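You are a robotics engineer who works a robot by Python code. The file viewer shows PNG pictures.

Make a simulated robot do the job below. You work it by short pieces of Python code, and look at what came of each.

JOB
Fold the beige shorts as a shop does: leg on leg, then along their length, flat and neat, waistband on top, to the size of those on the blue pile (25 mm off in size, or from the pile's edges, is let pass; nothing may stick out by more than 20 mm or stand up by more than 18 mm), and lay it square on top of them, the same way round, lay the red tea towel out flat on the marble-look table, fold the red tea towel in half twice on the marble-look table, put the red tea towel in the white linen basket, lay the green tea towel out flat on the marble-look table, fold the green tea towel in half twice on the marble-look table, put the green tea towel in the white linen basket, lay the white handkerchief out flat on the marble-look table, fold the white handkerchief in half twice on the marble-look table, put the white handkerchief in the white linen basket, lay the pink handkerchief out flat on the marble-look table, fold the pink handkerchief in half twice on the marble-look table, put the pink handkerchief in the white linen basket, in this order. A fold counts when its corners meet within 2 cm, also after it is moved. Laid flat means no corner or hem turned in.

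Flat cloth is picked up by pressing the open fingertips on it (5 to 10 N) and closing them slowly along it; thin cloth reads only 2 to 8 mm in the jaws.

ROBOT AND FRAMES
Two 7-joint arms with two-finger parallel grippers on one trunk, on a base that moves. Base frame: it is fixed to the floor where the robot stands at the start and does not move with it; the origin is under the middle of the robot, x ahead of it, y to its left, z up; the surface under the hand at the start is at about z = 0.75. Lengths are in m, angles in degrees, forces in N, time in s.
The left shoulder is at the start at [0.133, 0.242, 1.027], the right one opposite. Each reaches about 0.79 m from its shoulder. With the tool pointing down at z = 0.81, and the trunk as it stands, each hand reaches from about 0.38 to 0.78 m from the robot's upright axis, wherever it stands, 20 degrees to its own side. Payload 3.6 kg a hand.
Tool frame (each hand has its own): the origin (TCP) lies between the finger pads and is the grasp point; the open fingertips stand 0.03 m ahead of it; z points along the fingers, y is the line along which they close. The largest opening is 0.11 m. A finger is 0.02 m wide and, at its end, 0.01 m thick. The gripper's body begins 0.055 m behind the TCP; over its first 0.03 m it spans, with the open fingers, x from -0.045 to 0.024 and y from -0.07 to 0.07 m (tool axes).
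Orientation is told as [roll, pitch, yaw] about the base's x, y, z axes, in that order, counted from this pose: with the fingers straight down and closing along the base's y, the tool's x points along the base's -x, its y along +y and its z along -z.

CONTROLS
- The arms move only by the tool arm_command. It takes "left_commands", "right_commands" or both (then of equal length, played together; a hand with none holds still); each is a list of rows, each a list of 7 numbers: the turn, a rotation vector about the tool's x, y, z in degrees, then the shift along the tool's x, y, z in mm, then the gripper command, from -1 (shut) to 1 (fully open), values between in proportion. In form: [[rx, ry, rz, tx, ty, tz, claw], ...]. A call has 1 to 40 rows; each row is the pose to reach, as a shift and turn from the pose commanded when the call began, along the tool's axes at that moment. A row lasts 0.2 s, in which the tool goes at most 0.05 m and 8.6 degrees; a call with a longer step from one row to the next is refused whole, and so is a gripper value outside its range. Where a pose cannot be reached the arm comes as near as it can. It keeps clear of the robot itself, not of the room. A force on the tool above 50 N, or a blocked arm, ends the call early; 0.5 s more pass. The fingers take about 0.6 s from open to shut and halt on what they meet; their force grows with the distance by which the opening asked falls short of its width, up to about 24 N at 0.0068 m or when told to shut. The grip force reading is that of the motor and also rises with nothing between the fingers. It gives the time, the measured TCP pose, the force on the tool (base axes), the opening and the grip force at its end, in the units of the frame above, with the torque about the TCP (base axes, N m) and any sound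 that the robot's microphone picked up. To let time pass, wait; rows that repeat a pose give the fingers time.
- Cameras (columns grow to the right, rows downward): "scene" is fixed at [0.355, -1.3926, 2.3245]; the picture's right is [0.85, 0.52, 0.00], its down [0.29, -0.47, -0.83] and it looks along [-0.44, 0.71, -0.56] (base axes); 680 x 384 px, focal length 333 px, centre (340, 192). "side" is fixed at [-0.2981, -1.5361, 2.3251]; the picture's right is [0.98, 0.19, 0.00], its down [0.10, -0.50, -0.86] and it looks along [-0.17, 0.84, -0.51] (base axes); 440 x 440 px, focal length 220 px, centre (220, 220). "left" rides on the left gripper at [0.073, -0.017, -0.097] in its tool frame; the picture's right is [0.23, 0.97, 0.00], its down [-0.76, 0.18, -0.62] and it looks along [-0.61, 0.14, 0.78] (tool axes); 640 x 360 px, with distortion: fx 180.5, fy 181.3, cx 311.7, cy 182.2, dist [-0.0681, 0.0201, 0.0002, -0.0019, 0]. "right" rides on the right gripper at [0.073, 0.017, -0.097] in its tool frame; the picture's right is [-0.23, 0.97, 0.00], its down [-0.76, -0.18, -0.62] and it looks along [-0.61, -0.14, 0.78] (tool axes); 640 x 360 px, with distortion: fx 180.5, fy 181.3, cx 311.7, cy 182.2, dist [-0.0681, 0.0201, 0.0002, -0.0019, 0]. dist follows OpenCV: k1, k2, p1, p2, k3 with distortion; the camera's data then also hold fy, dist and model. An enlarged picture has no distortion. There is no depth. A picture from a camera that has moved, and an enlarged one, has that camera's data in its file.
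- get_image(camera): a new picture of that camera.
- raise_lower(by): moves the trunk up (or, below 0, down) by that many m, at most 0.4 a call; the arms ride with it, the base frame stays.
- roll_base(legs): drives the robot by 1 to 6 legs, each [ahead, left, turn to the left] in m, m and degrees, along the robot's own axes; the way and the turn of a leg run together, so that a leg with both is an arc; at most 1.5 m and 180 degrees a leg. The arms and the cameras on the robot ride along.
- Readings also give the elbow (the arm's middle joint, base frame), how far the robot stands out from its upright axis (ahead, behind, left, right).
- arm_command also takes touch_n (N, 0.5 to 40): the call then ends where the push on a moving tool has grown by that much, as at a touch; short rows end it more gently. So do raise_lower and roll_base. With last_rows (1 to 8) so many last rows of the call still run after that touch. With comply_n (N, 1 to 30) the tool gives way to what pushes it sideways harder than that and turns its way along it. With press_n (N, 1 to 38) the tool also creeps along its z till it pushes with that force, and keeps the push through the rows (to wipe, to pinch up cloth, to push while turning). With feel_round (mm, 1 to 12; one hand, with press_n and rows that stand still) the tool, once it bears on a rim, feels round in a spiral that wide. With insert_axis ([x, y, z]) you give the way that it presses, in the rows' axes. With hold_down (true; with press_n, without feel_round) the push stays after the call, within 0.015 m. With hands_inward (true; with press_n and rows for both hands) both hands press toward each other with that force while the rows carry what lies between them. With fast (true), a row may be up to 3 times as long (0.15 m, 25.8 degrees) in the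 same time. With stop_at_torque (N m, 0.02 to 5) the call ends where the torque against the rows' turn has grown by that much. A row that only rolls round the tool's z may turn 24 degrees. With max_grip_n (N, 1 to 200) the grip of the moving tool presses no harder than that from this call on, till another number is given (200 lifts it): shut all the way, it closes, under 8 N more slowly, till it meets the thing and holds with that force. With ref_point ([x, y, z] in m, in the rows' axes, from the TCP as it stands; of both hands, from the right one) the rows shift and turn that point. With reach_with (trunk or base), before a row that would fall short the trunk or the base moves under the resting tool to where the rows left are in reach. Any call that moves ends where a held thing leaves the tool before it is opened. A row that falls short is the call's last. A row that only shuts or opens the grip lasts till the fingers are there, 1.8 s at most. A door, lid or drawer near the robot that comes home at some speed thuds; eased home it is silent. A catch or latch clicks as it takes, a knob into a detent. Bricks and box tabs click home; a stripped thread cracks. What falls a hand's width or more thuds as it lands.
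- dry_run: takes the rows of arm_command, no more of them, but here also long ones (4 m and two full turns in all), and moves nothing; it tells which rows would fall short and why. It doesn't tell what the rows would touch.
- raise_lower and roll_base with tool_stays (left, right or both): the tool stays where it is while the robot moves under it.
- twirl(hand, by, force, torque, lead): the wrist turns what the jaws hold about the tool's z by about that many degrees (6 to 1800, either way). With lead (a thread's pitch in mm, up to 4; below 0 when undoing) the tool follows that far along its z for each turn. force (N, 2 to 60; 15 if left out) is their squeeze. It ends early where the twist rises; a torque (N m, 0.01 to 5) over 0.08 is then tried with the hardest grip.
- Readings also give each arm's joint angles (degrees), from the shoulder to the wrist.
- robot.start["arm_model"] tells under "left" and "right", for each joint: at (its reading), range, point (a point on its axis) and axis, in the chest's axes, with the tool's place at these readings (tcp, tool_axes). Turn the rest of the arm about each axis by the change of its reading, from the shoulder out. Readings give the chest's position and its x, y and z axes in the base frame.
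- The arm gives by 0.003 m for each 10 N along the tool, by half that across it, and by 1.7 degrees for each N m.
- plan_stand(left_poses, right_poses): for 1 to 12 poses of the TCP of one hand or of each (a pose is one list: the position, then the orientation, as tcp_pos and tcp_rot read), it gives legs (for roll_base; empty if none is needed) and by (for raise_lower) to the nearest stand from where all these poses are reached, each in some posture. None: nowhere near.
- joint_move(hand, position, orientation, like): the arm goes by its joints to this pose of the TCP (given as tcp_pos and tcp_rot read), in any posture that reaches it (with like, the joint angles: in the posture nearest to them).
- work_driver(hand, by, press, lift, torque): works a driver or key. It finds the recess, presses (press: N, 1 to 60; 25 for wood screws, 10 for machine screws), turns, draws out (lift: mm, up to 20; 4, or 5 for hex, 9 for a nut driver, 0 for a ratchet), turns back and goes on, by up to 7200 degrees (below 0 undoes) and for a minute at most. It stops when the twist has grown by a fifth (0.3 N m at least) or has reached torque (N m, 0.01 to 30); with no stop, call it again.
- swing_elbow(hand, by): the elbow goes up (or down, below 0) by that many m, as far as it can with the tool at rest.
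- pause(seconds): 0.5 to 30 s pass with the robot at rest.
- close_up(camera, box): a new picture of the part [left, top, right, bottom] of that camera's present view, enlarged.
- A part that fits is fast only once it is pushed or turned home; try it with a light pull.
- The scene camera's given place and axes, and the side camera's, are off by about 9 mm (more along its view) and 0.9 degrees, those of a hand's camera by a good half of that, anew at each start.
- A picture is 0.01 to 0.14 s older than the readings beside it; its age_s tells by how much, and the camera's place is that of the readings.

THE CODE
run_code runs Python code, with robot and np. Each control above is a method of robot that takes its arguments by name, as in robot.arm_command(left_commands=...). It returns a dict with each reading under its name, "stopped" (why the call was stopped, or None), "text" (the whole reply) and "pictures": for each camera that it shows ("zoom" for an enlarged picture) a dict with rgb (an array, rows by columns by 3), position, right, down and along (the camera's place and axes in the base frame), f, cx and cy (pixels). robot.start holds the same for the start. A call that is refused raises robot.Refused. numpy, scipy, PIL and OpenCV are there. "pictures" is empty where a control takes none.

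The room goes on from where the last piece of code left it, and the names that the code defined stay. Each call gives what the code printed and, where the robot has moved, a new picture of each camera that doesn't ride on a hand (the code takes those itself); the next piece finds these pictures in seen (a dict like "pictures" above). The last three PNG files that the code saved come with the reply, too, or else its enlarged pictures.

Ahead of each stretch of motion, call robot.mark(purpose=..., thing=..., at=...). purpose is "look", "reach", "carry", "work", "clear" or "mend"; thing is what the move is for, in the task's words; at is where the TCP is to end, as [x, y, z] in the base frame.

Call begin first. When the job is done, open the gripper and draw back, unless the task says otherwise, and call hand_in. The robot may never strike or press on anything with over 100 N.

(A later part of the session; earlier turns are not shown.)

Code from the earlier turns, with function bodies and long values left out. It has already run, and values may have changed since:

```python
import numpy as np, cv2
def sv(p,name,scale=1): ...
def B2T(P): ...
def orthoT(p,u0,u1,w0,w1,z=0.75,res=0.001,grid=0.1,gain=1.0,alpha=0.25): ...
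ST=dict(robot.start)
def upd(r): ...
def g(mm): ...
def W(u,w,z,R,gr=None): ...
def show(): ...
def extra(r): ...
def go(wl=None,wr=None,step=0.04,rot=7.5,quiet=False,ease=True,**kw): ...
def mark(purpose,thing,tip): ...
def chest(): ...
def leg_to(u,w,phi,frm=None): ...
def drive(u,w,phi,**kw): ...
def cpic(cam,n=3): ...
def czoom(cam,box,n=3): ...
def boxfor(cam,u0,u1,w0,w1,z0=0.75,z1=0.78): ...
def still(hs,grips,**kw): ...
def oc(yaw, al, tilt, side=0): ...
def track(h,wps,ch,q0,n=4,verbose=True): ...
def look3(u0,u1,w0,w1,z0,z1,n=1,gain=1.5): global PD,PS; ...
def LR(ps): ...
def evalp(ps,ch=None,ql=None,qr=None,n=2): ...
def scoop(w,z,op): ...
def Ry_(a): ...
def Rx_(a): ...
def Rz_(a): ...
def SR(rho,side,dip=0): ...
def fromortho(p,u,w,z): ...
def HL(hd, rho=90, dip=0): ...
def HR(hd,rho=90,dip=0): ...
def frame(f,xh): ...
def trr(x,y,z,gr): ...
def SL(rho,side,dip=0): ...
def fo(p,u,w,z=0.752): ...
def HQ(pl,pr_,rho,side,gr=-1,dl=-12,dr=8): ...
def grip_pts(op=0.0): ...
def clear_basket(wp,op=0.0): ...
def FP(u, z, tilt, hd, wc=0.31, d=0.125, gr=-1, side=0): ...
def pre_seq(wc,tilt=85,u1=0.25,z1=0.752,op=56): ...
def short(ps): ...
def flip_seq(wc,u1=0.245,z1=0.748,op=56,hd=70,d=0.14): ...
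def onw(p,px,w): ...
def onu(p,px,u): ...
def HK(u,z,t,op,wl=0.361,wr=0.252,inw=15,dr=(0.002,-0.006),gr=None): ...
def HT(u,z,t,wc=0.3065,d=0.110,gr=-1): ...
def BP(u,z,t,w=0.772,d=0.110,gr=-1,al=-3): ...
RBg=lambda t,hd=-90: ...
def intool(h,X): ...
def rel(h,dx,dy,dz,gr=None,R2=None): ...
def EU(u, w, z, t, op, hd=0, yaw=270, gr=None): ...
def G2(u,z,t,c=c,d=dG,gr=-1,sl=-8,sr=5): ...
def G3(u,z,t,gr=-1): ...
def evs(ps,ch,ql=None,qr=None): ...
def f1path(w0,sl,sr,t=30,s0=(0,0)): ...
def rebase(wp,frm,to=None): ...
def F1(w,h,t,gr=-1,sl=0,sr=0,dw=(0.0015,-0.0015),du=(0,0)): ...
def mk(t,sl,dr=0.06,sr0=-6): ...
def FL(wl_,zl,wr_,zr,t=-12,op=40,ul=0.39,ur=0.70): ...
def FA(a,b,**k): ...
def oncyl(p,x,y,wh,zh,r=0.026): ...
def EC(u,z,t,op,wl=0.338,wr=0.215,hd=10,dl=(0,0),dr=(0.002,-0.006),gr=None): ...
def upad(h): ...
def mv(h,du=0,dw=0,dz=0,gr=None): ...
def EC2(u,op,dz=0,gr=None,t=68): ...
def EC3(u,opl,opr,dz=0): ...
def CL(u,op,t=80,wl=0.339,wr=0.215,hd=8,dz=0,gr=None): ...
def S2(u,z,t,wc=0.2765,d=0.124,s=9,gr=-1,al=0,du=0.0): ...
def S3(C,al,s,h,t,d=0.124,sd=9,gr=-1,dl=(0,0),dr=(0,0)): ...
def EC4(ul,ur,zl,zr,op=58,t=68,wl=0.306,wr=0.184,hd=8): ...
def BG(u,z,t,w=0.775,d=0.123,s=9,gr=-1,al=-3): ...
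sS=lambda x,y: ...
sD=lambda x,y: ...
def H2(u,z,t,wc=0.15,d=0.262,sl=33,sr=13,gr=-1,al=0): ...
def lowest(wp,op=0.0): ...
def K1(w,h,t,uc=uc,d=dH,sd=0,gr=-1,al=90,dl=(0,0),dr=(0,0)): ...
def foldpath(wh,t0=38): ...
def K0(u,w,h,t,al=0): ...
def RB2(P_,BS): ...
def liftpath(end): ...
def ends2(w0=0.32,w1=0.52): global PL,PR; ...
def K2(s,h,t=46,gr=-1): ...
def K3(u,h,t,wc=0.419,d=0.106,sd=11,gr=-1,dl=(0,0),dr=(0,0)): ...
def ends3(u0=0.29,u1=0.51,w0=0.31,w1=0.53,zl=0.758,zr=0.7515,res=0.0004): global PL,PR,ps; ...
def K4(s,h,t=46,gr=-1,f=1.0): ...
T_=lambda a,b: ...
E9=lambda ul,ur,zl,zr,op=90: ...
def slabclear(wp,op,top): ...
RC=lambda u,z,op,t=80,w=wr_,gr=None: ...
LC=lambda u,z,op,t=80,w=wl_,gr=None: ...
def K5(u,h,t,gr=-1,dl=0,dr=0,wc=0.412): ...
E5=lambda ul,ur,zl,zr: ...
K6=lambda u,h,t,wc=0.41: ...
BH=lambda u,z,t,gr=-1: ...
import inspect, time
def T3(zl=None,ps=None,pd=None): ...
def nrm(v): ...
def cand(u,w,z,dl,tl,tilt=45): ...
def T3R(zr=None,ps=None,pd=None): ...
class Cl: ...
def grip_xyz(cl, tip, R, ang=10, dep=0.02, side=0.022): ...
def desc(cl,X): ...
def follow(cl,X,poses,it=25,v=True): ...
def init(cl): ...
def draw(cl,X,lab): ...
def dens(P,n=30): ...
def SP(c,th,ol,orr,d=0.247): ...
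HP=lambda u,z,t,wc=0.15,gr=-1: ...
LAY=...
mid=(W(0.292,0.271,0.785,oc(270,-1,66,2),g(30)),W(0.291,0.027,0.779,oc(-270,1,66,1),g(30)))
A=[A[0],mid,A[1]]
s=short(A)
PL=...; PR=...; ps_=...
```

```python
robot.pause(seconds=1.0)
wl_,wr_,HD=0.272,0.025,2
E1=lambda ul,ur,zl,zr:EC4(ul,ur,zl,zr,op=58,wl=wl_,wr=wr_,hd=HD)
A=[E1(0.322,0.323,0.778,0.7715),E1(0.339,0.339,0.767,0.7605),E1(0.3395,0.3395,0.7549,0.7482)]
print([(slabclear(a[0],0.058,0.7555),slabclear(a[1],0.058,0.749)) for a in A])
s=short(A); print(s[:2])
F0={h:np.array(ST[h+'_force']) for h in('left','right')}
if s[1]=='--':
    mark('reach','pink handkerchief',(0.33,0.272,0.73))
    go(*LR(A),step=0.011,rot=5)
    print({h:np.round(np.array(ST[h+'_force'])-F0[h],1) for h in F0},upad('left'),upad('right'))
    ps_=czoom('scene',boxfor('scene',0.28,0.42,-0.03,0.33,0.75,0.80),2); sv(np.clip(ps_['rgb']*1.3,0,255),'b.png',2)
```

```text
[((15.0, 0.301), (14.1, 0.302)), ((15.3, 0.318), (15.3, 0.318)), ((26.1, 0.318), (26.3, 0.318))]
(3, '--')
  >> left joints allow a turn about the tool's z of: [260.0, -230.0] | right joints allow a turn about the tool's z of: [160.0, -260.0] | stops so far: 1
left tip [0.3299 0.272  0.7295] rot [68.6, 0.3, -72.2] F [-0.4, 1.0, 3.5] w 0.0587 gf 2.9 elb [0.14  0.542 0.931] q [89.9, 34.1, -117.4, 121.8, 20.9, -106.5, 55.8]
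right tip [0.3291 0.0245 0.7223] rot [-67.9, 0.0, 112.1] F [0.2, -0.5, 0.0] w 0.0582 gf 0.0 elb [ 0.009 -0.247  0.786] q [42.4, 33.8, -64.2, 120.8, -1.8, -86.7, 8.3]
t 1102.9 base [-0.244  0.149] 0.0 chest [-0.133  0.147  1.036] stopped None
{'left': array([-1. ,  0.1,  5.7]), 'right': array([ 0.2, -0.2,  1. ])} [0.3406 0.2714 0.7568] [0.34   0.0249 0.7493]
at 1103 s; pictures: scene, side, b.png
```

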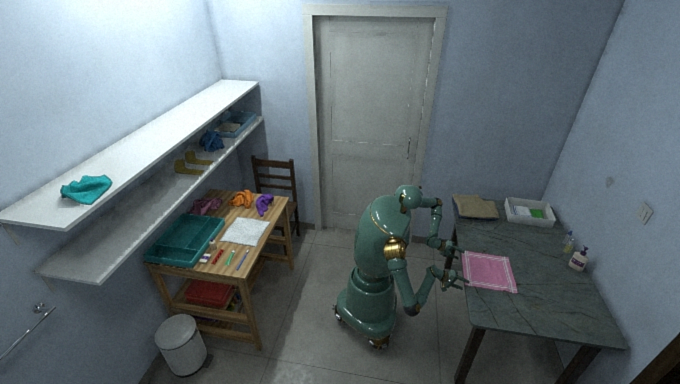

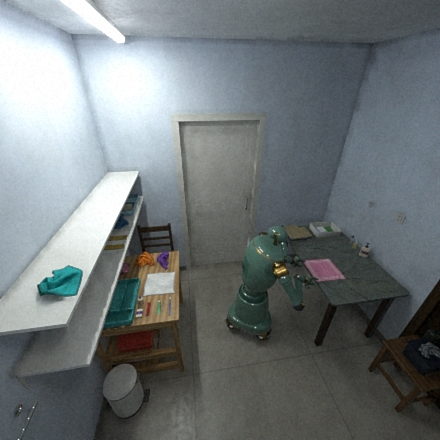

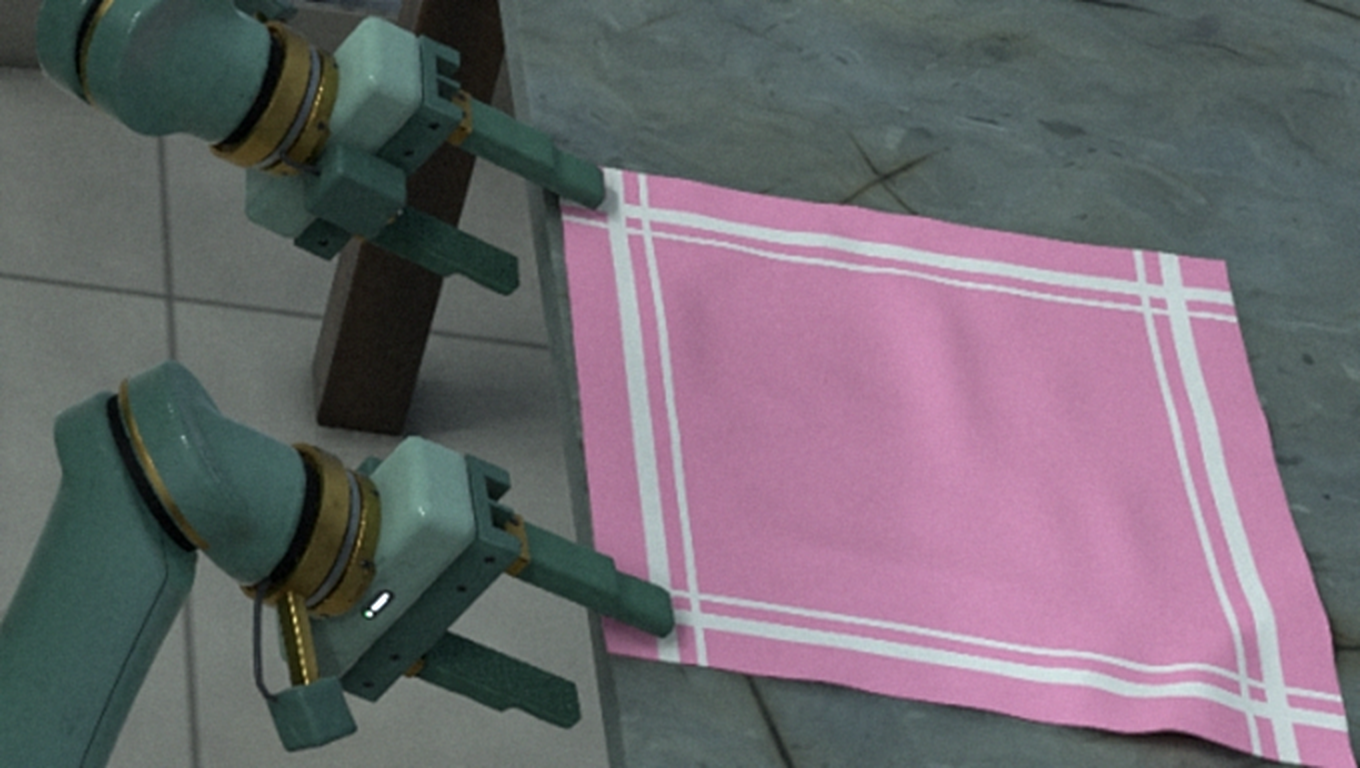

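```python
A=[E1(0.338,0.3385,0.7556,0.7477),E1(0.319,0.3205,0.7556,0.7477)]
mark('work','pink handkerchief',(0.31,0.272,0.73))
go(*LR(A),step=0.005,rot=5)
print({h:np.round(np.array(ST[h+'_force'])-F0[h],1) for h in F0},upad('left'),upad('right'))
ps_=czoom('scene',boxfor('scene',0.28,0.42,-0.03,0.33,0.75,0.80),2); sv(np.clip(ps_['rgb']*1.3,0,255),'b.png',2)
sv(orthoT(ps_,0.27,0.42,-0.03,0.33,z=0.752,res=0.0003,grid=0.02,gain=1.3),'a.png')
```

```text
>> left joints allow a turn about the tool's z of: [260.0, -230.0] | right joints allow a turn about the tool's z of: [160.0, -260.0] | stops so far: 1
left tip [0.3079 0.2726 0.7294] rot [68.0, -0.3, -72.2] F [2.0, 1.4, 2.5] w 0.0587 gf 2.3 elb [0.132 0.548 0.921] q [87.3, 35.4, -116.5, 125.6, 21.0, -110.5, 56.6]
right tip [0.3105 0.0251 0.722 ] rot [-68.2, 0.0, 112.1] F [0.6, -0.2, 1.8] w 0.0587 gf 1.3 elb [-0.004 -0.25   0.781] q [39.8, 34.4, -64.5, 123.6, -3.7, -88.4, 8.9]
t 1104.5 base [-0.244  0.149] 0.0 chest [-0.133  0.147  1.036] stopped None
{'left': array([1.4, 0.5, 4.7]), 'right': array([0.6, 0.1, 2.8])} [0.3189 0.2723 0.7566] [0.3214 0.0255 0.7492]
at 1105 s; pictures: scene, side, b.png, a.png
```

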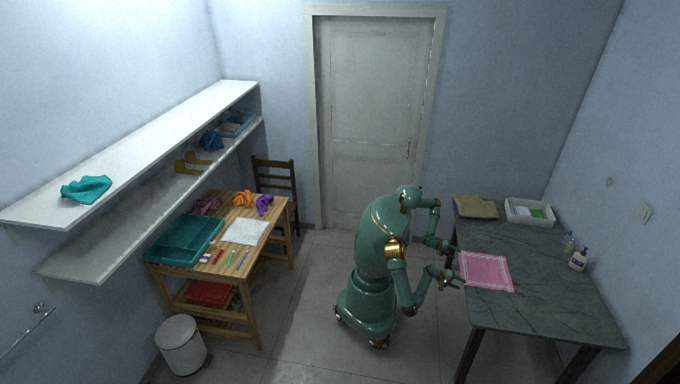

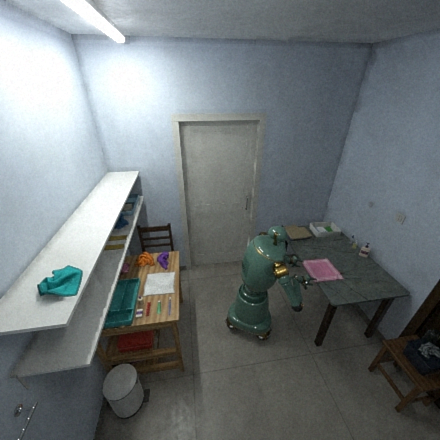

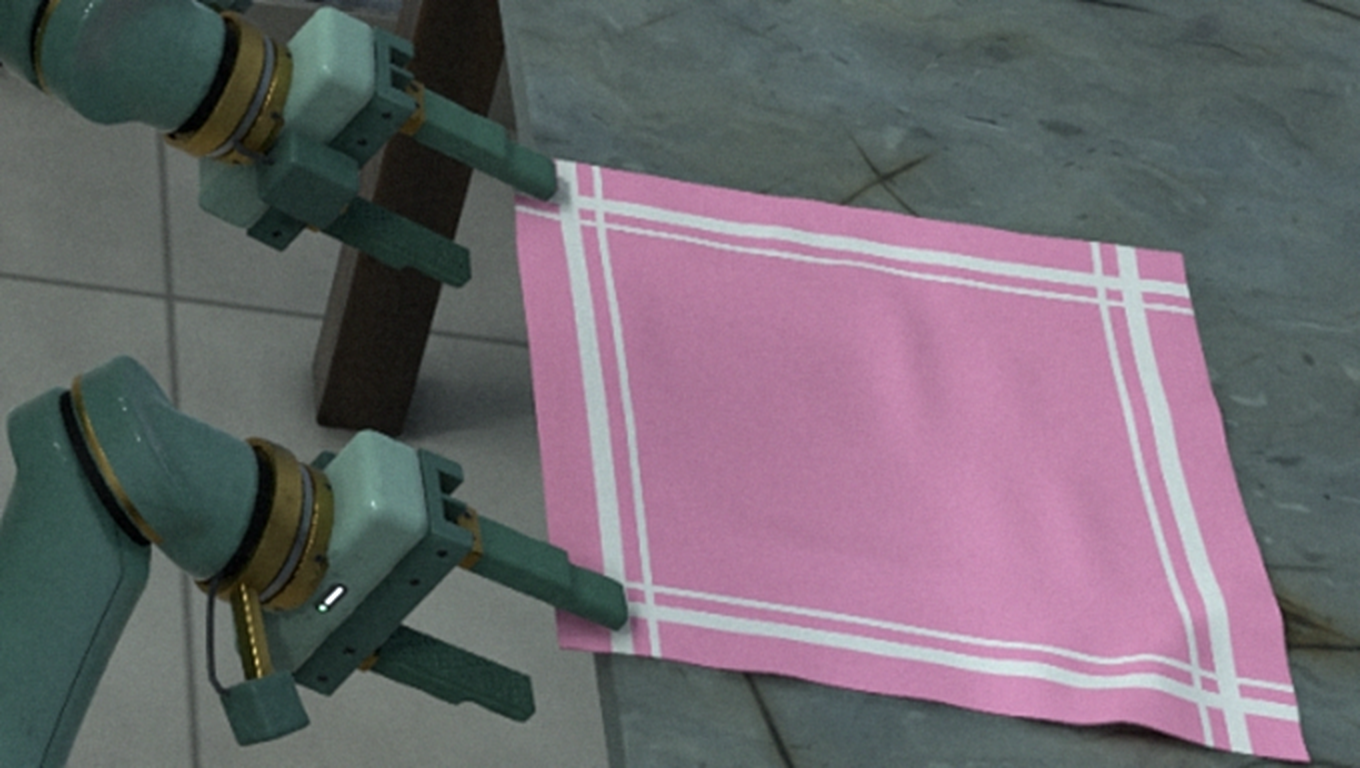

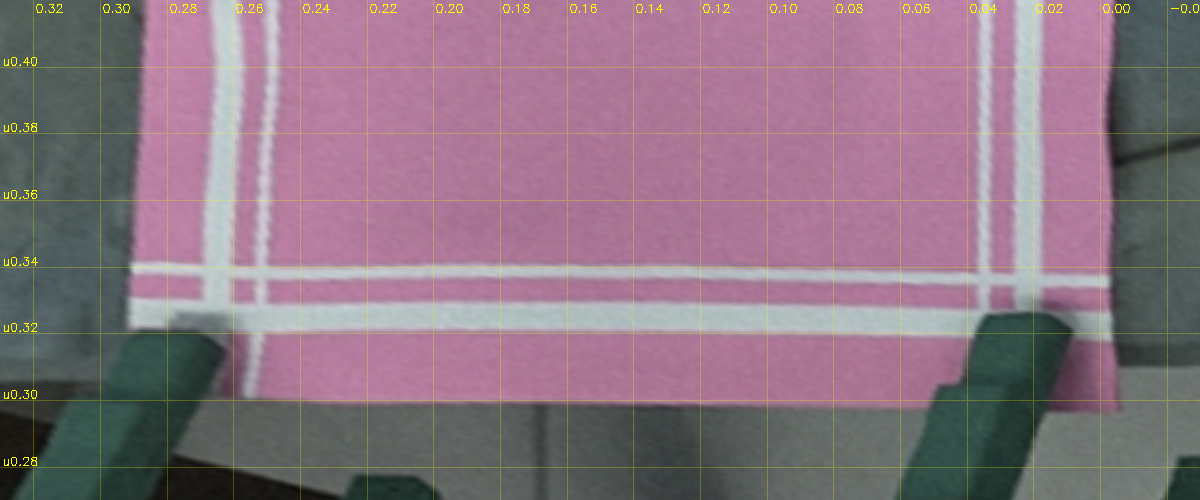

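```python
A=[E1(0.3185,0.32,0.765,0.7585),CL(0.3105,58,80,0.271,0.025,2,dz=-0.001)]
print([(slabclear(a[0],0.058,0.7555),slabclear(a[1],0.058,0.749)) for a in A])
s=short(A); print(s[:2])
if s[1]=='--':
    mark('reach','pink handkerchief',(0.3105,0.271,0.727))
    go(*LR(A),step=0.01,rot=5)
    still(['left','right'],[g(42),g(30),g(21),g(14),-1]); show()
    ps_=czoom('scene',boxfor('scene',0.28,0.42,-0.03,0.33,0.75,0.80),2); sv(np.clip(ps_['rgb']*1.3,0,255),'b.png',2)
    zl=czoom('left',[250,105,370,172],2); zr=czoom('right',[250,105,370,172],2); sv(np.clip(np.vstack([zl['rgb'],zr['rgb']])*1.5,0,255),'c.png',1.4)
```

```text
[((26.0, 0.297), (25.0, 0.299)), ((8.8, 0.306), (7.4, 0.307))]
(3, '--')
  >> left joints allow a turn about the tool's z of: [270.0, -230.0] | right joints allow a turn about the tool's z of: [190.0, -270.0] | stops so far: 1
left tip [0.3105 0.2713 0.7547] rot [79.5, -0.1, -71.7] F [0.9, 0.8, -2.8] w 0.0575 gf 0.0 elb [0.129 0.542 0.907] q [84.4, 34.2, -117.3, 124.3, 12.2, -118.9, 61.1]
right tip [0.3117 0.0249 0.7475] rot [-79.8, 0.1, 111.7] F [-0.3, -0.6, -1.2] w 0.0581 gf 0.1 elb [-0.01  -0.252  0.779] q [38.8, 34.9, -67.3, 122.6, -20.1, -85.5, 14.6]
t 1105.9 base [-0.244  0.149] 0.0 chest [-0.133  0.147  1.036] stopped None
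  >> left_mean force: [0.95, 0.88, -1.99] | right_mean force: [-0.23, -0.5, -1.15] | left joints allow a turn about the tool's z of: [270.0, -230.0] | right joints allow a turn about the tool's z of: [190.0, -270.0] | stops so far: 1
left tip [0.3111 0.2707 0.7569] rot [79.9, -0.1, -71.7] F [1.6, 1.3, 1.9] w 0.002 gf 23.9 elb [0.129 0.542 0.907] q [84.3, 34.2, -117.1, 124.3, 12.0, -119.1, 61.0]
right tip [0.3119 0.0244 0.7478] rot [-79.7, 0.2, 111.7] F [-0.3, -0.5, -1.0] w 0.002 gf 24.0 elb [-0.009 -0.252  0.78 ] q [38.8, 35.0, -67.2, 122.6, -19.8, -85.5, 14.4]
t 1108.1 base [-0.244  0.149] 0.0 chest [-0.133  0.147  1.036] stopped None
at 1108 s; pictures: scene, side, b.png, c.png
```

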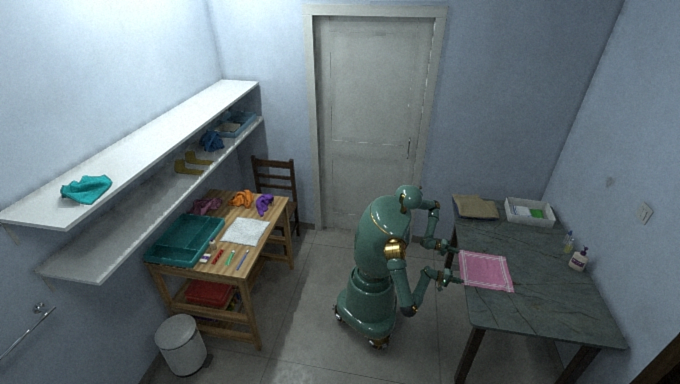

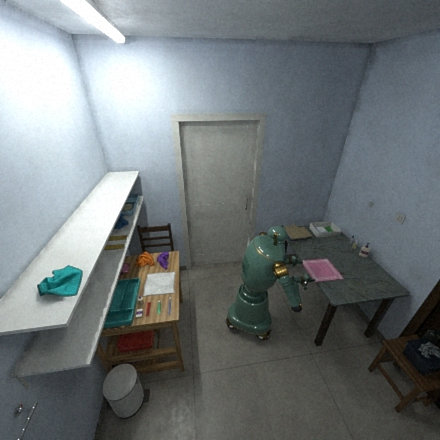

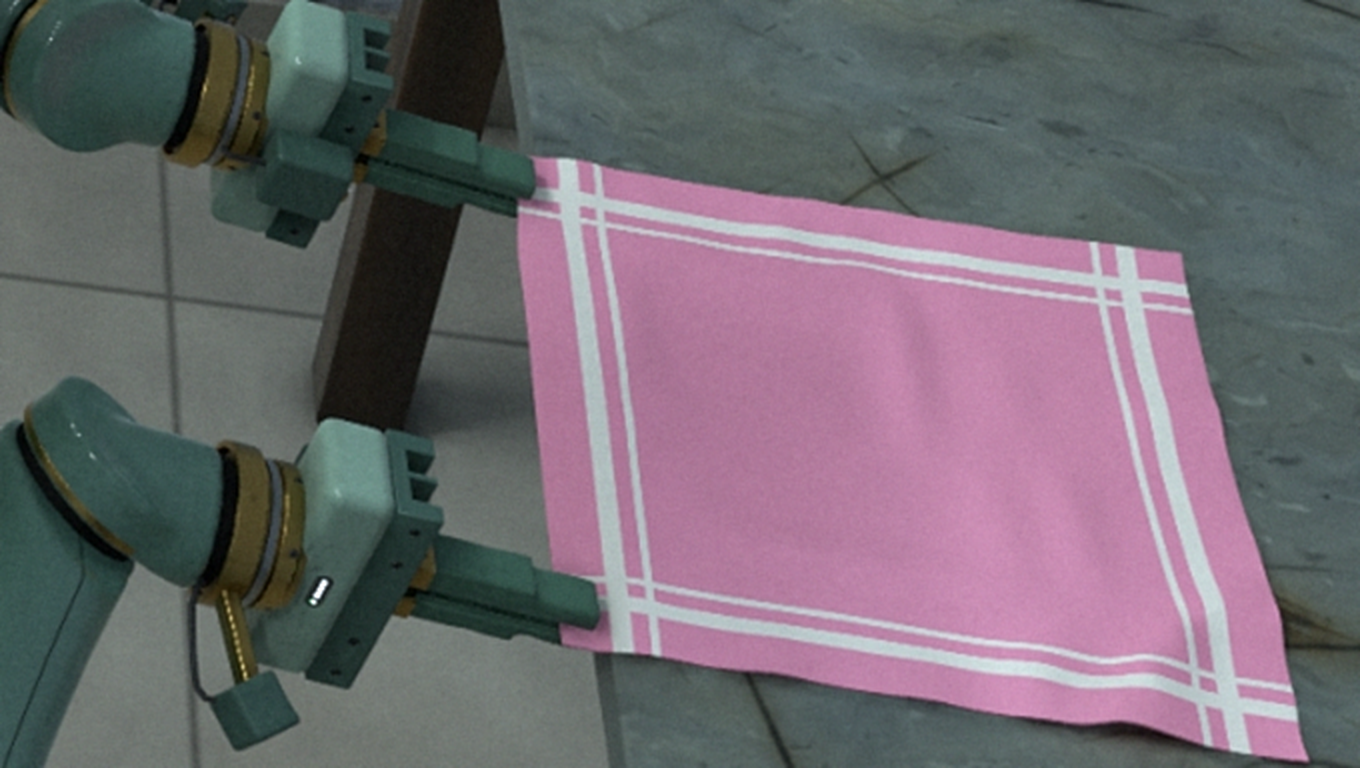

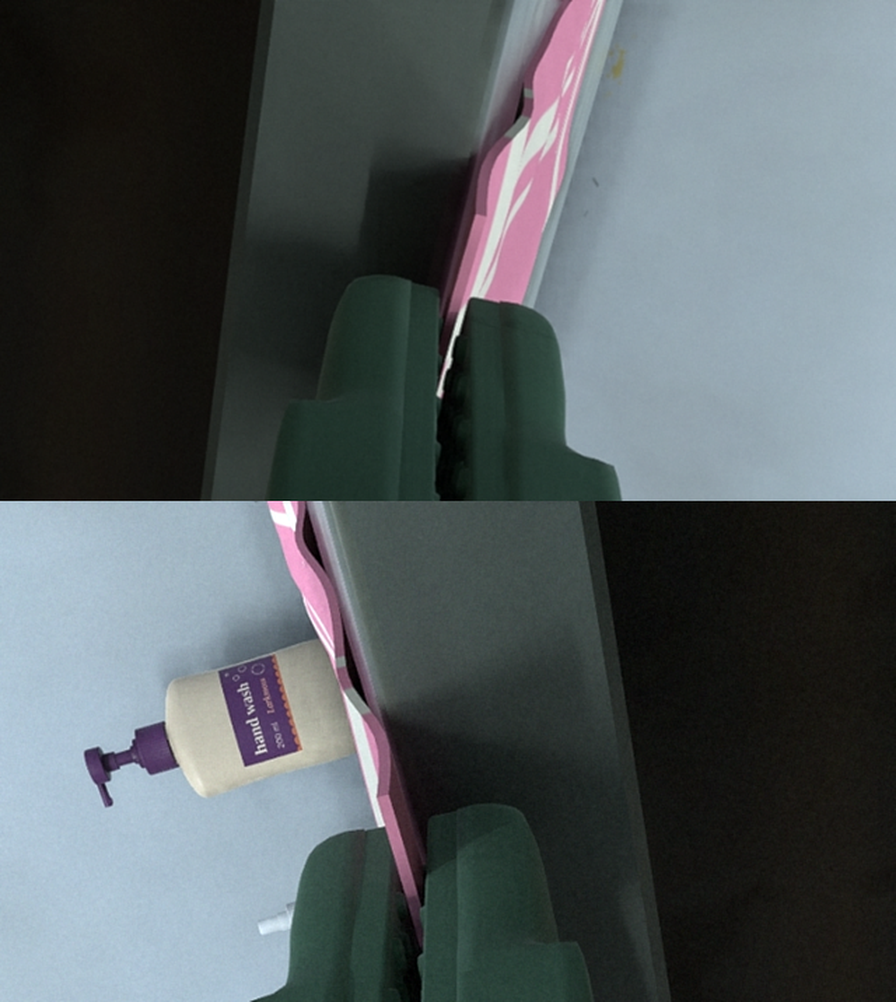

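```python
dP=0.243; ucP=0.476
def KP(w,h,t,uc=None,al=90,d=None,gr=-1,dl=(0,0),dr=(0,0)): return K1(w,h,t,uc=ucP if uc is None else uc,d=dP if d is None else d,al=al,gr=gr,dl=dl,dr=dr)
KP0=lambda u,w,h,t,al=0:KP(w,h,t,uc=u,al=al)
BS=(0.045,-0.10,58); wh=0.345
end=RB2([KP(wh-0.04,0.322,40)],BS)[0]
ce=(B2T(end[0][0])+B2T(end[1][0]))/2; ae=np.degrees(np.arctan2(*(B2T(end[0][0])-B2T(end[1][0]))[[1,0]]))-90; print(np.round(ce,3),ae)
LIFT=[KP0(0.3105,0.1476,0.02,78),KP0(0.345,0.148,0.08,66),KP0(0.41,0.147,0.18,58),KP0(0.44,0.125,0.275,52,ae*0.2),KP0((0.44+ce[0])/2+0.02,(0.125+ce[1])/2,0.32,44,ae*0.6),end]
FA=[KP(wh+a,h,t) for a,h,t in ((-0.02,0.285,41),(0.005,0.272,42),(0.05,0.256,44),(0.10,0.228,46),(0.15,0.188,46),(0.185,0.145,46))]
FB=[KP(wh+0.018+s_,h,46) for s_,h in((0.135,0.135),(0.10,0.118),(0.068,0.094),(0.04,0.063),(0.017,0.049),(0.008,0.033),(0.003,0.019))]
print(short(LIFT)[:2],evalp(LIFT)); print(evalp(LIFT+RB2(FA+FB,BS)))
o=track('right',[p[1] for p in LIFT+RB2(FA+FB,BS)],chest(),ST['right_joint angles'],n=1,verbose=True)
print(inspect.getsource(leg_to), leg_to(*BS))
```

```text
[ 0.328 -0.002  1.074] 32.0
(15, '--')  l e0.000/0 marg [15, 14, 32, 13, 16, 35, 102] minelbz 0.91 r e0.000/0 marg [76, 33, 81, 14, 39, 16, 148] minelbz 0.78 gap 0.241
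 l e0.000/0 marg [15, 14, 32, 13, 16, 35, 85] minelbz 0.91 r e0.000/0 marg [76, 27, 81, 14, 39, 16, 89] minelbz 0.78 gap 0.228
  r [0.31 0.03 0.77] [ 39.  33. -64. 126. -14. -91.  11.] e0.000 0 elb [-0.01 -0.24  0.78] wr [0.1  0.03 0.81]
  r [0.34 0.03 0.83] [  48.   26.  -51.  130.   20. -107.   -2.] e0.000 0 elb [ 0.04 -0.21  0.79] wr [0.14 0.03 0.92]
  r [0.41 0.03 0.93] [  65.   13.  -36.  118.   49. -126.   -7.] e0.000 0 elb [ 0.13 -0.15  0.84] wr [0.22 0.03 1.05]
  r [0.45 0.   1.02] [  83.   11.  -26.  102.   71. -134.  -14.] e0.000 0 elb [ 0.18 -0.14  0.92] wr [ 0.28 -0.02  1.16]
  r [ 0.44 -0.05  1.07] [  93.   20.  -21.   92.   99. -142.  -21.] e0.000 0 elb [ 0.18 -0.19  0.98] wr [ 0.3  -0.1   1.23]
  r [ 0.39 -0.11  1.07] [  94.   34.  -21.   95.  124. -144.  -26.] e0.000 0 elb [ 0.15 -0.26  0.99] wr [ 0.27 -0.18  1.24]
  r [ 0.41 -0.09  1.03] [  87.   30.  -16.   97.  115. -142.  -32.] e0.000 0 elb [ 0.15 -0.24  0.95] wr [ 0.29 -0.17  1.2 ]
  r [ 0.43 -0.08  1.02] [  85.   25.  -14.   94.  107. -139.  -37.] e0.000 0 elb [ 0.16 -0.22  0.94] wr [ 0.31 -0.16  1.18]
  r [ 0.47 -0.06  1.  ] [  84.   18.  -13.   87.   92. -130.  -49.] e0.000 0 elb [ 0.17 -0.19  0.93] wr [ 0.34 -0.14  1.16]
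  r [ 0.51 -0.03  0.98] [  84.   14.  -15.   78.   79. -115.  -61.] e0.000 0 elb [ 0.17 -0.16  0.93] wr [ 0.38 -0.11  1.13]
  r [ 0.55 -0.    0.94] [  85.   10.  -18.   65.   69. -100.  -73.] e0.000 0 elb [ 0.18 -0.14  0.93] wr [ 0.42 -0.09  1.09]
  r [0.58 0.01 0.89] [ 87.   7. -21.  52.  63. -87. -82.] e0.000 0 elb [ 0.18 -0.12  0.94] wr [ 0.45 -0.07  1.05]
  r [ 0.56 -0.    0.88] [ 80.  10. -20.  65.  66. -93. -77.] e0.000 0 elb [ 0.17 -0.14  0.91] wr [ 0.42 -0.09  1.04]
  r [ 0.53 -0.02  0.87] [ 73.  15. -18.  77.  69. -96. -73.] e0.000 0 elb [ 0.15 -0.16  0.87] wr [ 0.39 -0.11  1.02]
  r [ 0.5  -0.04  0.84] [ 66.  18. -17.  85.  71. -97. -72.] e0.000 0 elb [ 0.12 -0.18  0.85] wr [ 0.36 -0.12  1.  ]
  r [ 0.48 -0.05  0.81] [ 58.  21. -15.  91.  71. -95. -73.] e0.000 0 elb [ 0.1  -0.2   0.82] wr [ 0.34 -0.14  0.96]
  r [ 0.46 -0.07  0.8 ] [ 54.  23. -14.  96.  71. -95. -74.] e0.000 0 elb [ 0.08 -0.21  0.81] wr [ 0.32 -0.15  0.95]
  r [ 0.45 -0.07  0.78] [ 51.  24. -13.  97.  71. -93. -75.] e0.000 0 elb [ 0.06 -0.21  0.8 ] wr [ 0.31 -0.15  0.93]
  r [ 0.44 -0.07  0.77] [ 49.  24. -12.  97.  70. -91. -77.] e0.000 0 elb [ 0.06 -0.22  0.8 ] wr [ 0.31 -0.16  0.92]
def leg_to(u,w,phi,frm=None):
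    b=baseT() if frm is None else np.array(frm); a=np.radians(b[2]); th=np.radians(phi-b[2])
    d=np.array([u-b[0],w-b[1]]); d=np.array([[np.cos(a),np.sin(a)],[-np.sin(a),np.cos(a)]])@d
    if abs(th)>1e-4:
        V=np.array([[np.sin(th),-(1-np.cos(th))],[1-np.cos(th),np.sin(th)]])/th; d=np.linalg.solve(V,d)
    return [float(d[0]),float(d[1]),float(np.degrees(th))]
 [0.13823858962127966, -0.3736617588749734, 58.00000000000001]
at 1108 s; pictures: scene, side
```

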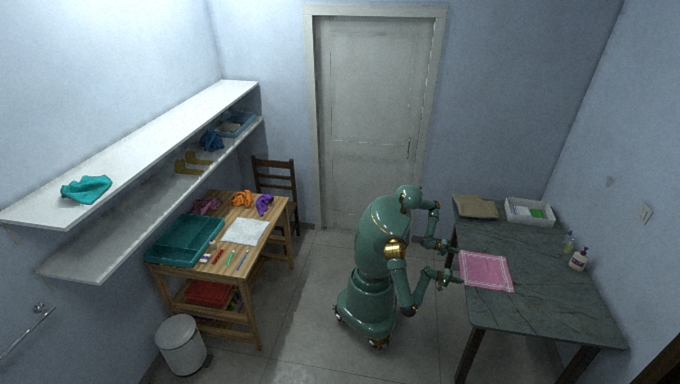

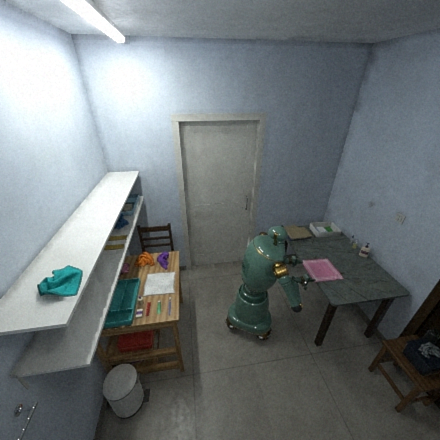

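```python
mark('work','pink handkerchief',(0.355,0.305,1.077))
r=go(*LR(LIFT),step=0.026,rot=6)
if not r['stopped']:
    drive(*BS)
    look3(0.32,0.65,0.20,0.45,0.76,1.12,n=1,gain=1.3)
    PL=cpic('left',1); PR=cpic('right',1); sv(np.clip(np.vstack([PL['rgb'],PR['rgb']])*1.2,0,255),'c.png',1.5)
```

```text
>> left joints allow a turn about the tool's z of: [270.0, -120.0] | right joints allow a turn about the tool's z of: [220.0, -160.0] | stops so far: 1
left tip [0.2646 0.1013 1.0747] rot [39.5, 0.3, -38.2] F [-0.5, 0.4, -1.5] w 0.002 gf 23.1 elb [0.091 0.312 1.253] q [156.7, -9.0, -99.6, 80.9, 148.5, -125.5, 67.2]
right tip [ 0.3905 -0.1058  1.0706] rot [-40.1, -0.1, 142.0] F [-0.1, 0.1, -1.0] w 0.002 gf 24.3 elb [ 0.141 -0.274  0.997] q [95.2, 37.0, -23.8, 95.7, 123.6, -139.7, -28.4]
t 1113.0 base [-0.244  0.149] 0.0 chest [-0.133  0.146  1.035] stopped None
  >> stops so far: 1
left tip [0.3518 0.3109 1.0753] rot [39.5, 0.3, 20.0] F [-0.8, -0.2, -1.4] w 0.002 gf 23.8 elb [0.082 0.272 1.253] q [156.6, -9.1, -99.5, 80.6, 148.4, -125.6, 67.0]
right tip [0.5929 0.3094 1.0707] rot [-40.0, -0.1, -159.8] F [-0.1, 0.0, -1.1] w 0.002 gf 23.7 elb [0.605 0.008 0.998] q [95.3, 37.0, -23.8, 95.6, 123.5, -139.7, -28.3]
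t 1116.4 base [ 0.045 -0.099] 58.5 chest [ 0.104 -0.004  1.035] stopped None
at 1118 s; pictures: scene, side, a.png, b.png, c.png
```

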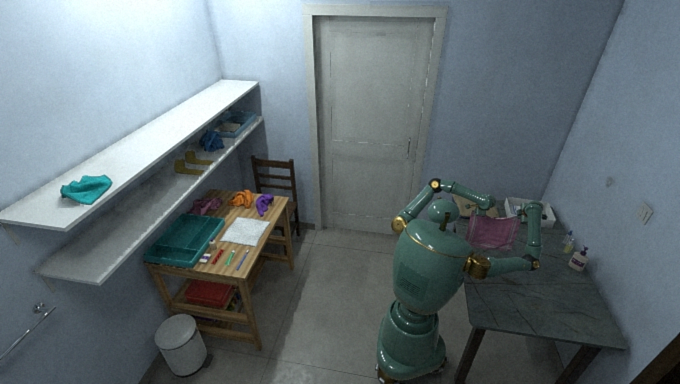

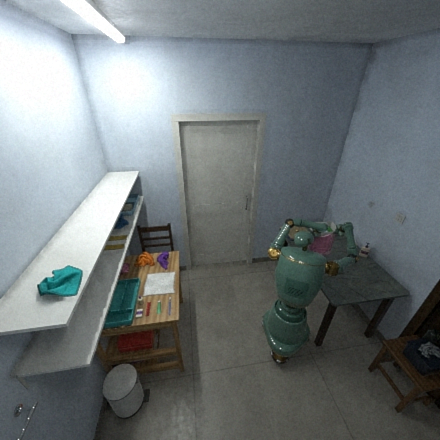

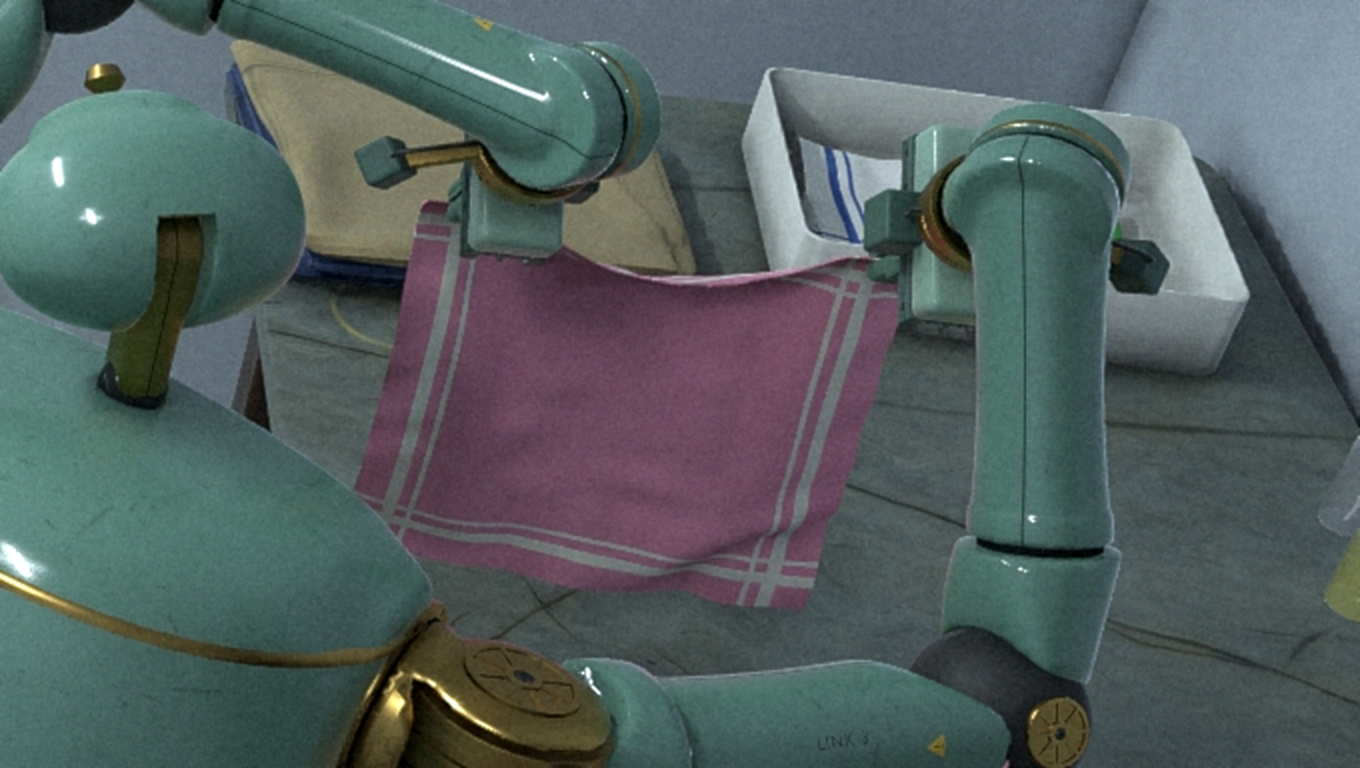

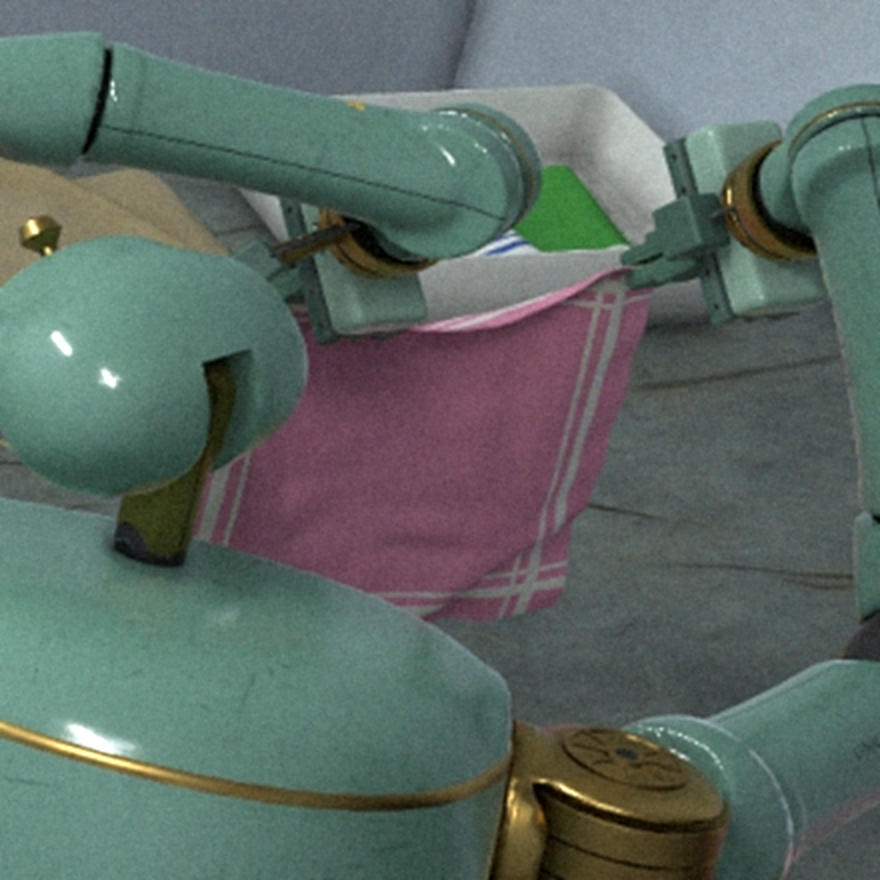

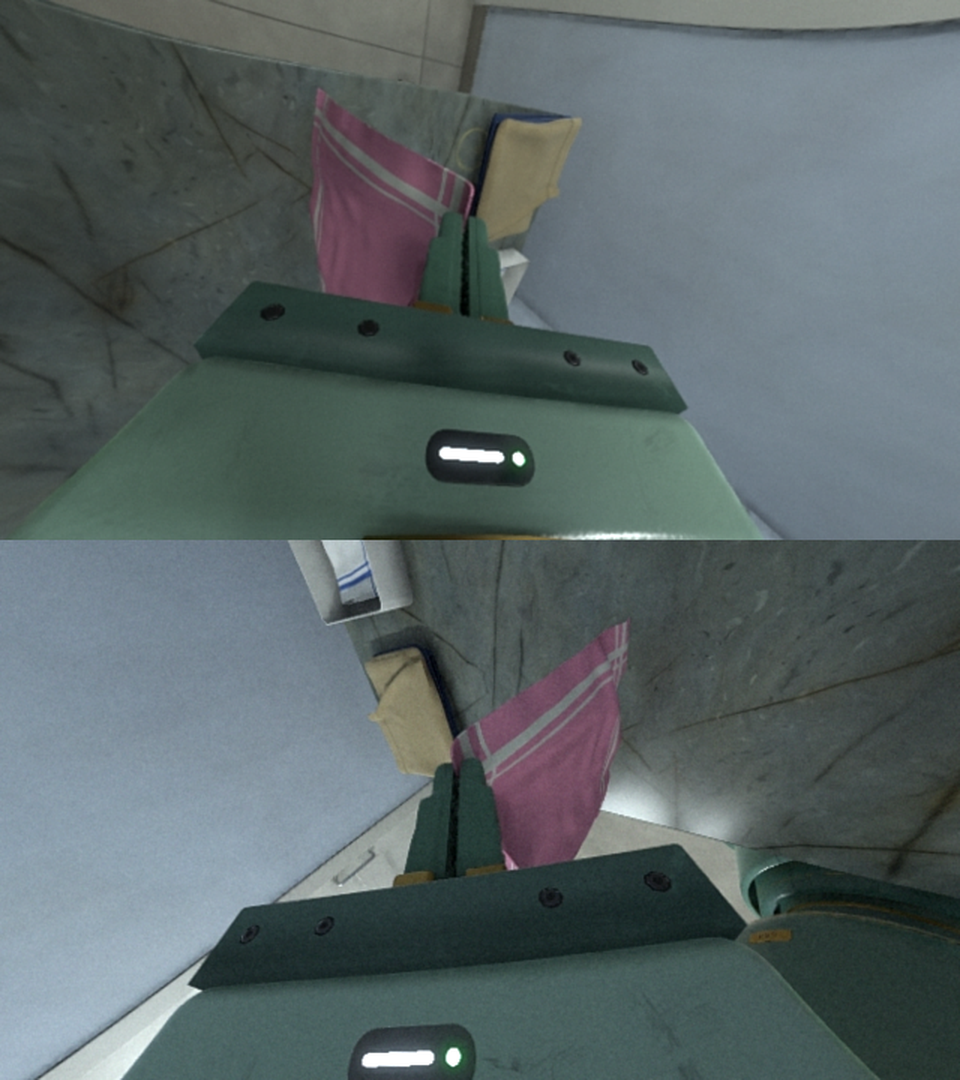

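```python
dP=0.2465
mark('work','pink handkerchief',(0.353,0.53,0.90))
r=upd(robot.swing_elbow(hand='right',by=0.10)); extra(r); show()
FA=[KP(wh+a,h,t) for a,h,t in ((-0.02,0.285,41),(0.005,0.272,42),(0.05,0.256,44),(0.10,0.228,46),(0.15,0.188,46),(0.185,0.145,46))]
FB=[KP(wh+0.018+s_,h,46) for s_,h in((0.135,0.135),(0.10,0.118),(0.068,0.094),(0.04,0.063),(0.017,0.049),(0.008,0.033),(0.003,0.019))]
s=short(FA); print(s[:2],evalp(FA+FB))
if s[1]=='--':
    go(*LR(FA),step=0.016,rot=5)
    ps_=czoom('scene',boxfor('scene',0.30,0.66,0.30,0.56,0.75,0.90),2); sv(np.clip(ps_['rgb']*1.4,0,255),'b.png',2)
    ends2()
```

```text
>> stops so far: 1
left tip [0.3523 0.3109 1.0749] rot [39.5, 0.4, 20.0] F [-0.7, 0.0, -1.3] w 0.002 gf 24.2 elb [0.082 0.272 1.252] q [156.8, -9.1, -99.5, 80.6, 148.6, -125.7, 67.0]
right tip [0.5937 0.309  1.0706] rot [-40.0, -0.1, -159.9] F [-0.2, -0.2, -1.0] w 0.002 gf 24.2 elb [ 0.623 -0.083  1.097] q [126.5, 55.7, -75.1, 95.6, 124.5, -94.6, -49.7]
t 1119.3 base [ 0.045 -0.099] 58.5 chest [ 0.104 -0.003  1.034] stopped None
(9, '--')  l e0.000/0 marg [16, 15, 31, 52, 19, 38, 84] minelbz 1.03 r e0.000/0 marg [46, 46, 67, 47, 43, 73, 95] minelbz 0.96 gap 0.244
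  >> left joints allow a turn about the tool's z of: [220.0, -120.0] | right joints allow a turn about the tool's z of: [250.0, -90.0] | stops so far: 1
left tip [0.3523 0.5305 0.9003] rot [46.1, -0.2, 20.0] F [-0.6, -0.1, -1.6] w 0.002 gf 24.4 elb [0.068 0.397 1.107] q [124.1, 5.0, -108.1, 78.6, 98.4, -107.6, 50.9]
right tip [0.5981 0.5302 0.8935] rot [-46.1, 0.2, -159.7] F [-0.2, -0.4, -1.1] w 0.002 gf 24.2 elb [0.557 0.087 1.011] q [103.0, 23.0, -73.8, 53.9, 96.5, -61.3, -77.0]
t 1124.1 base [ 0.045 -0.099] 58.5 chest [ 0.104 -0.004  1.036] stopped None
at 1124 s; pictures: scene, side, b.png, a.png, c.png
```

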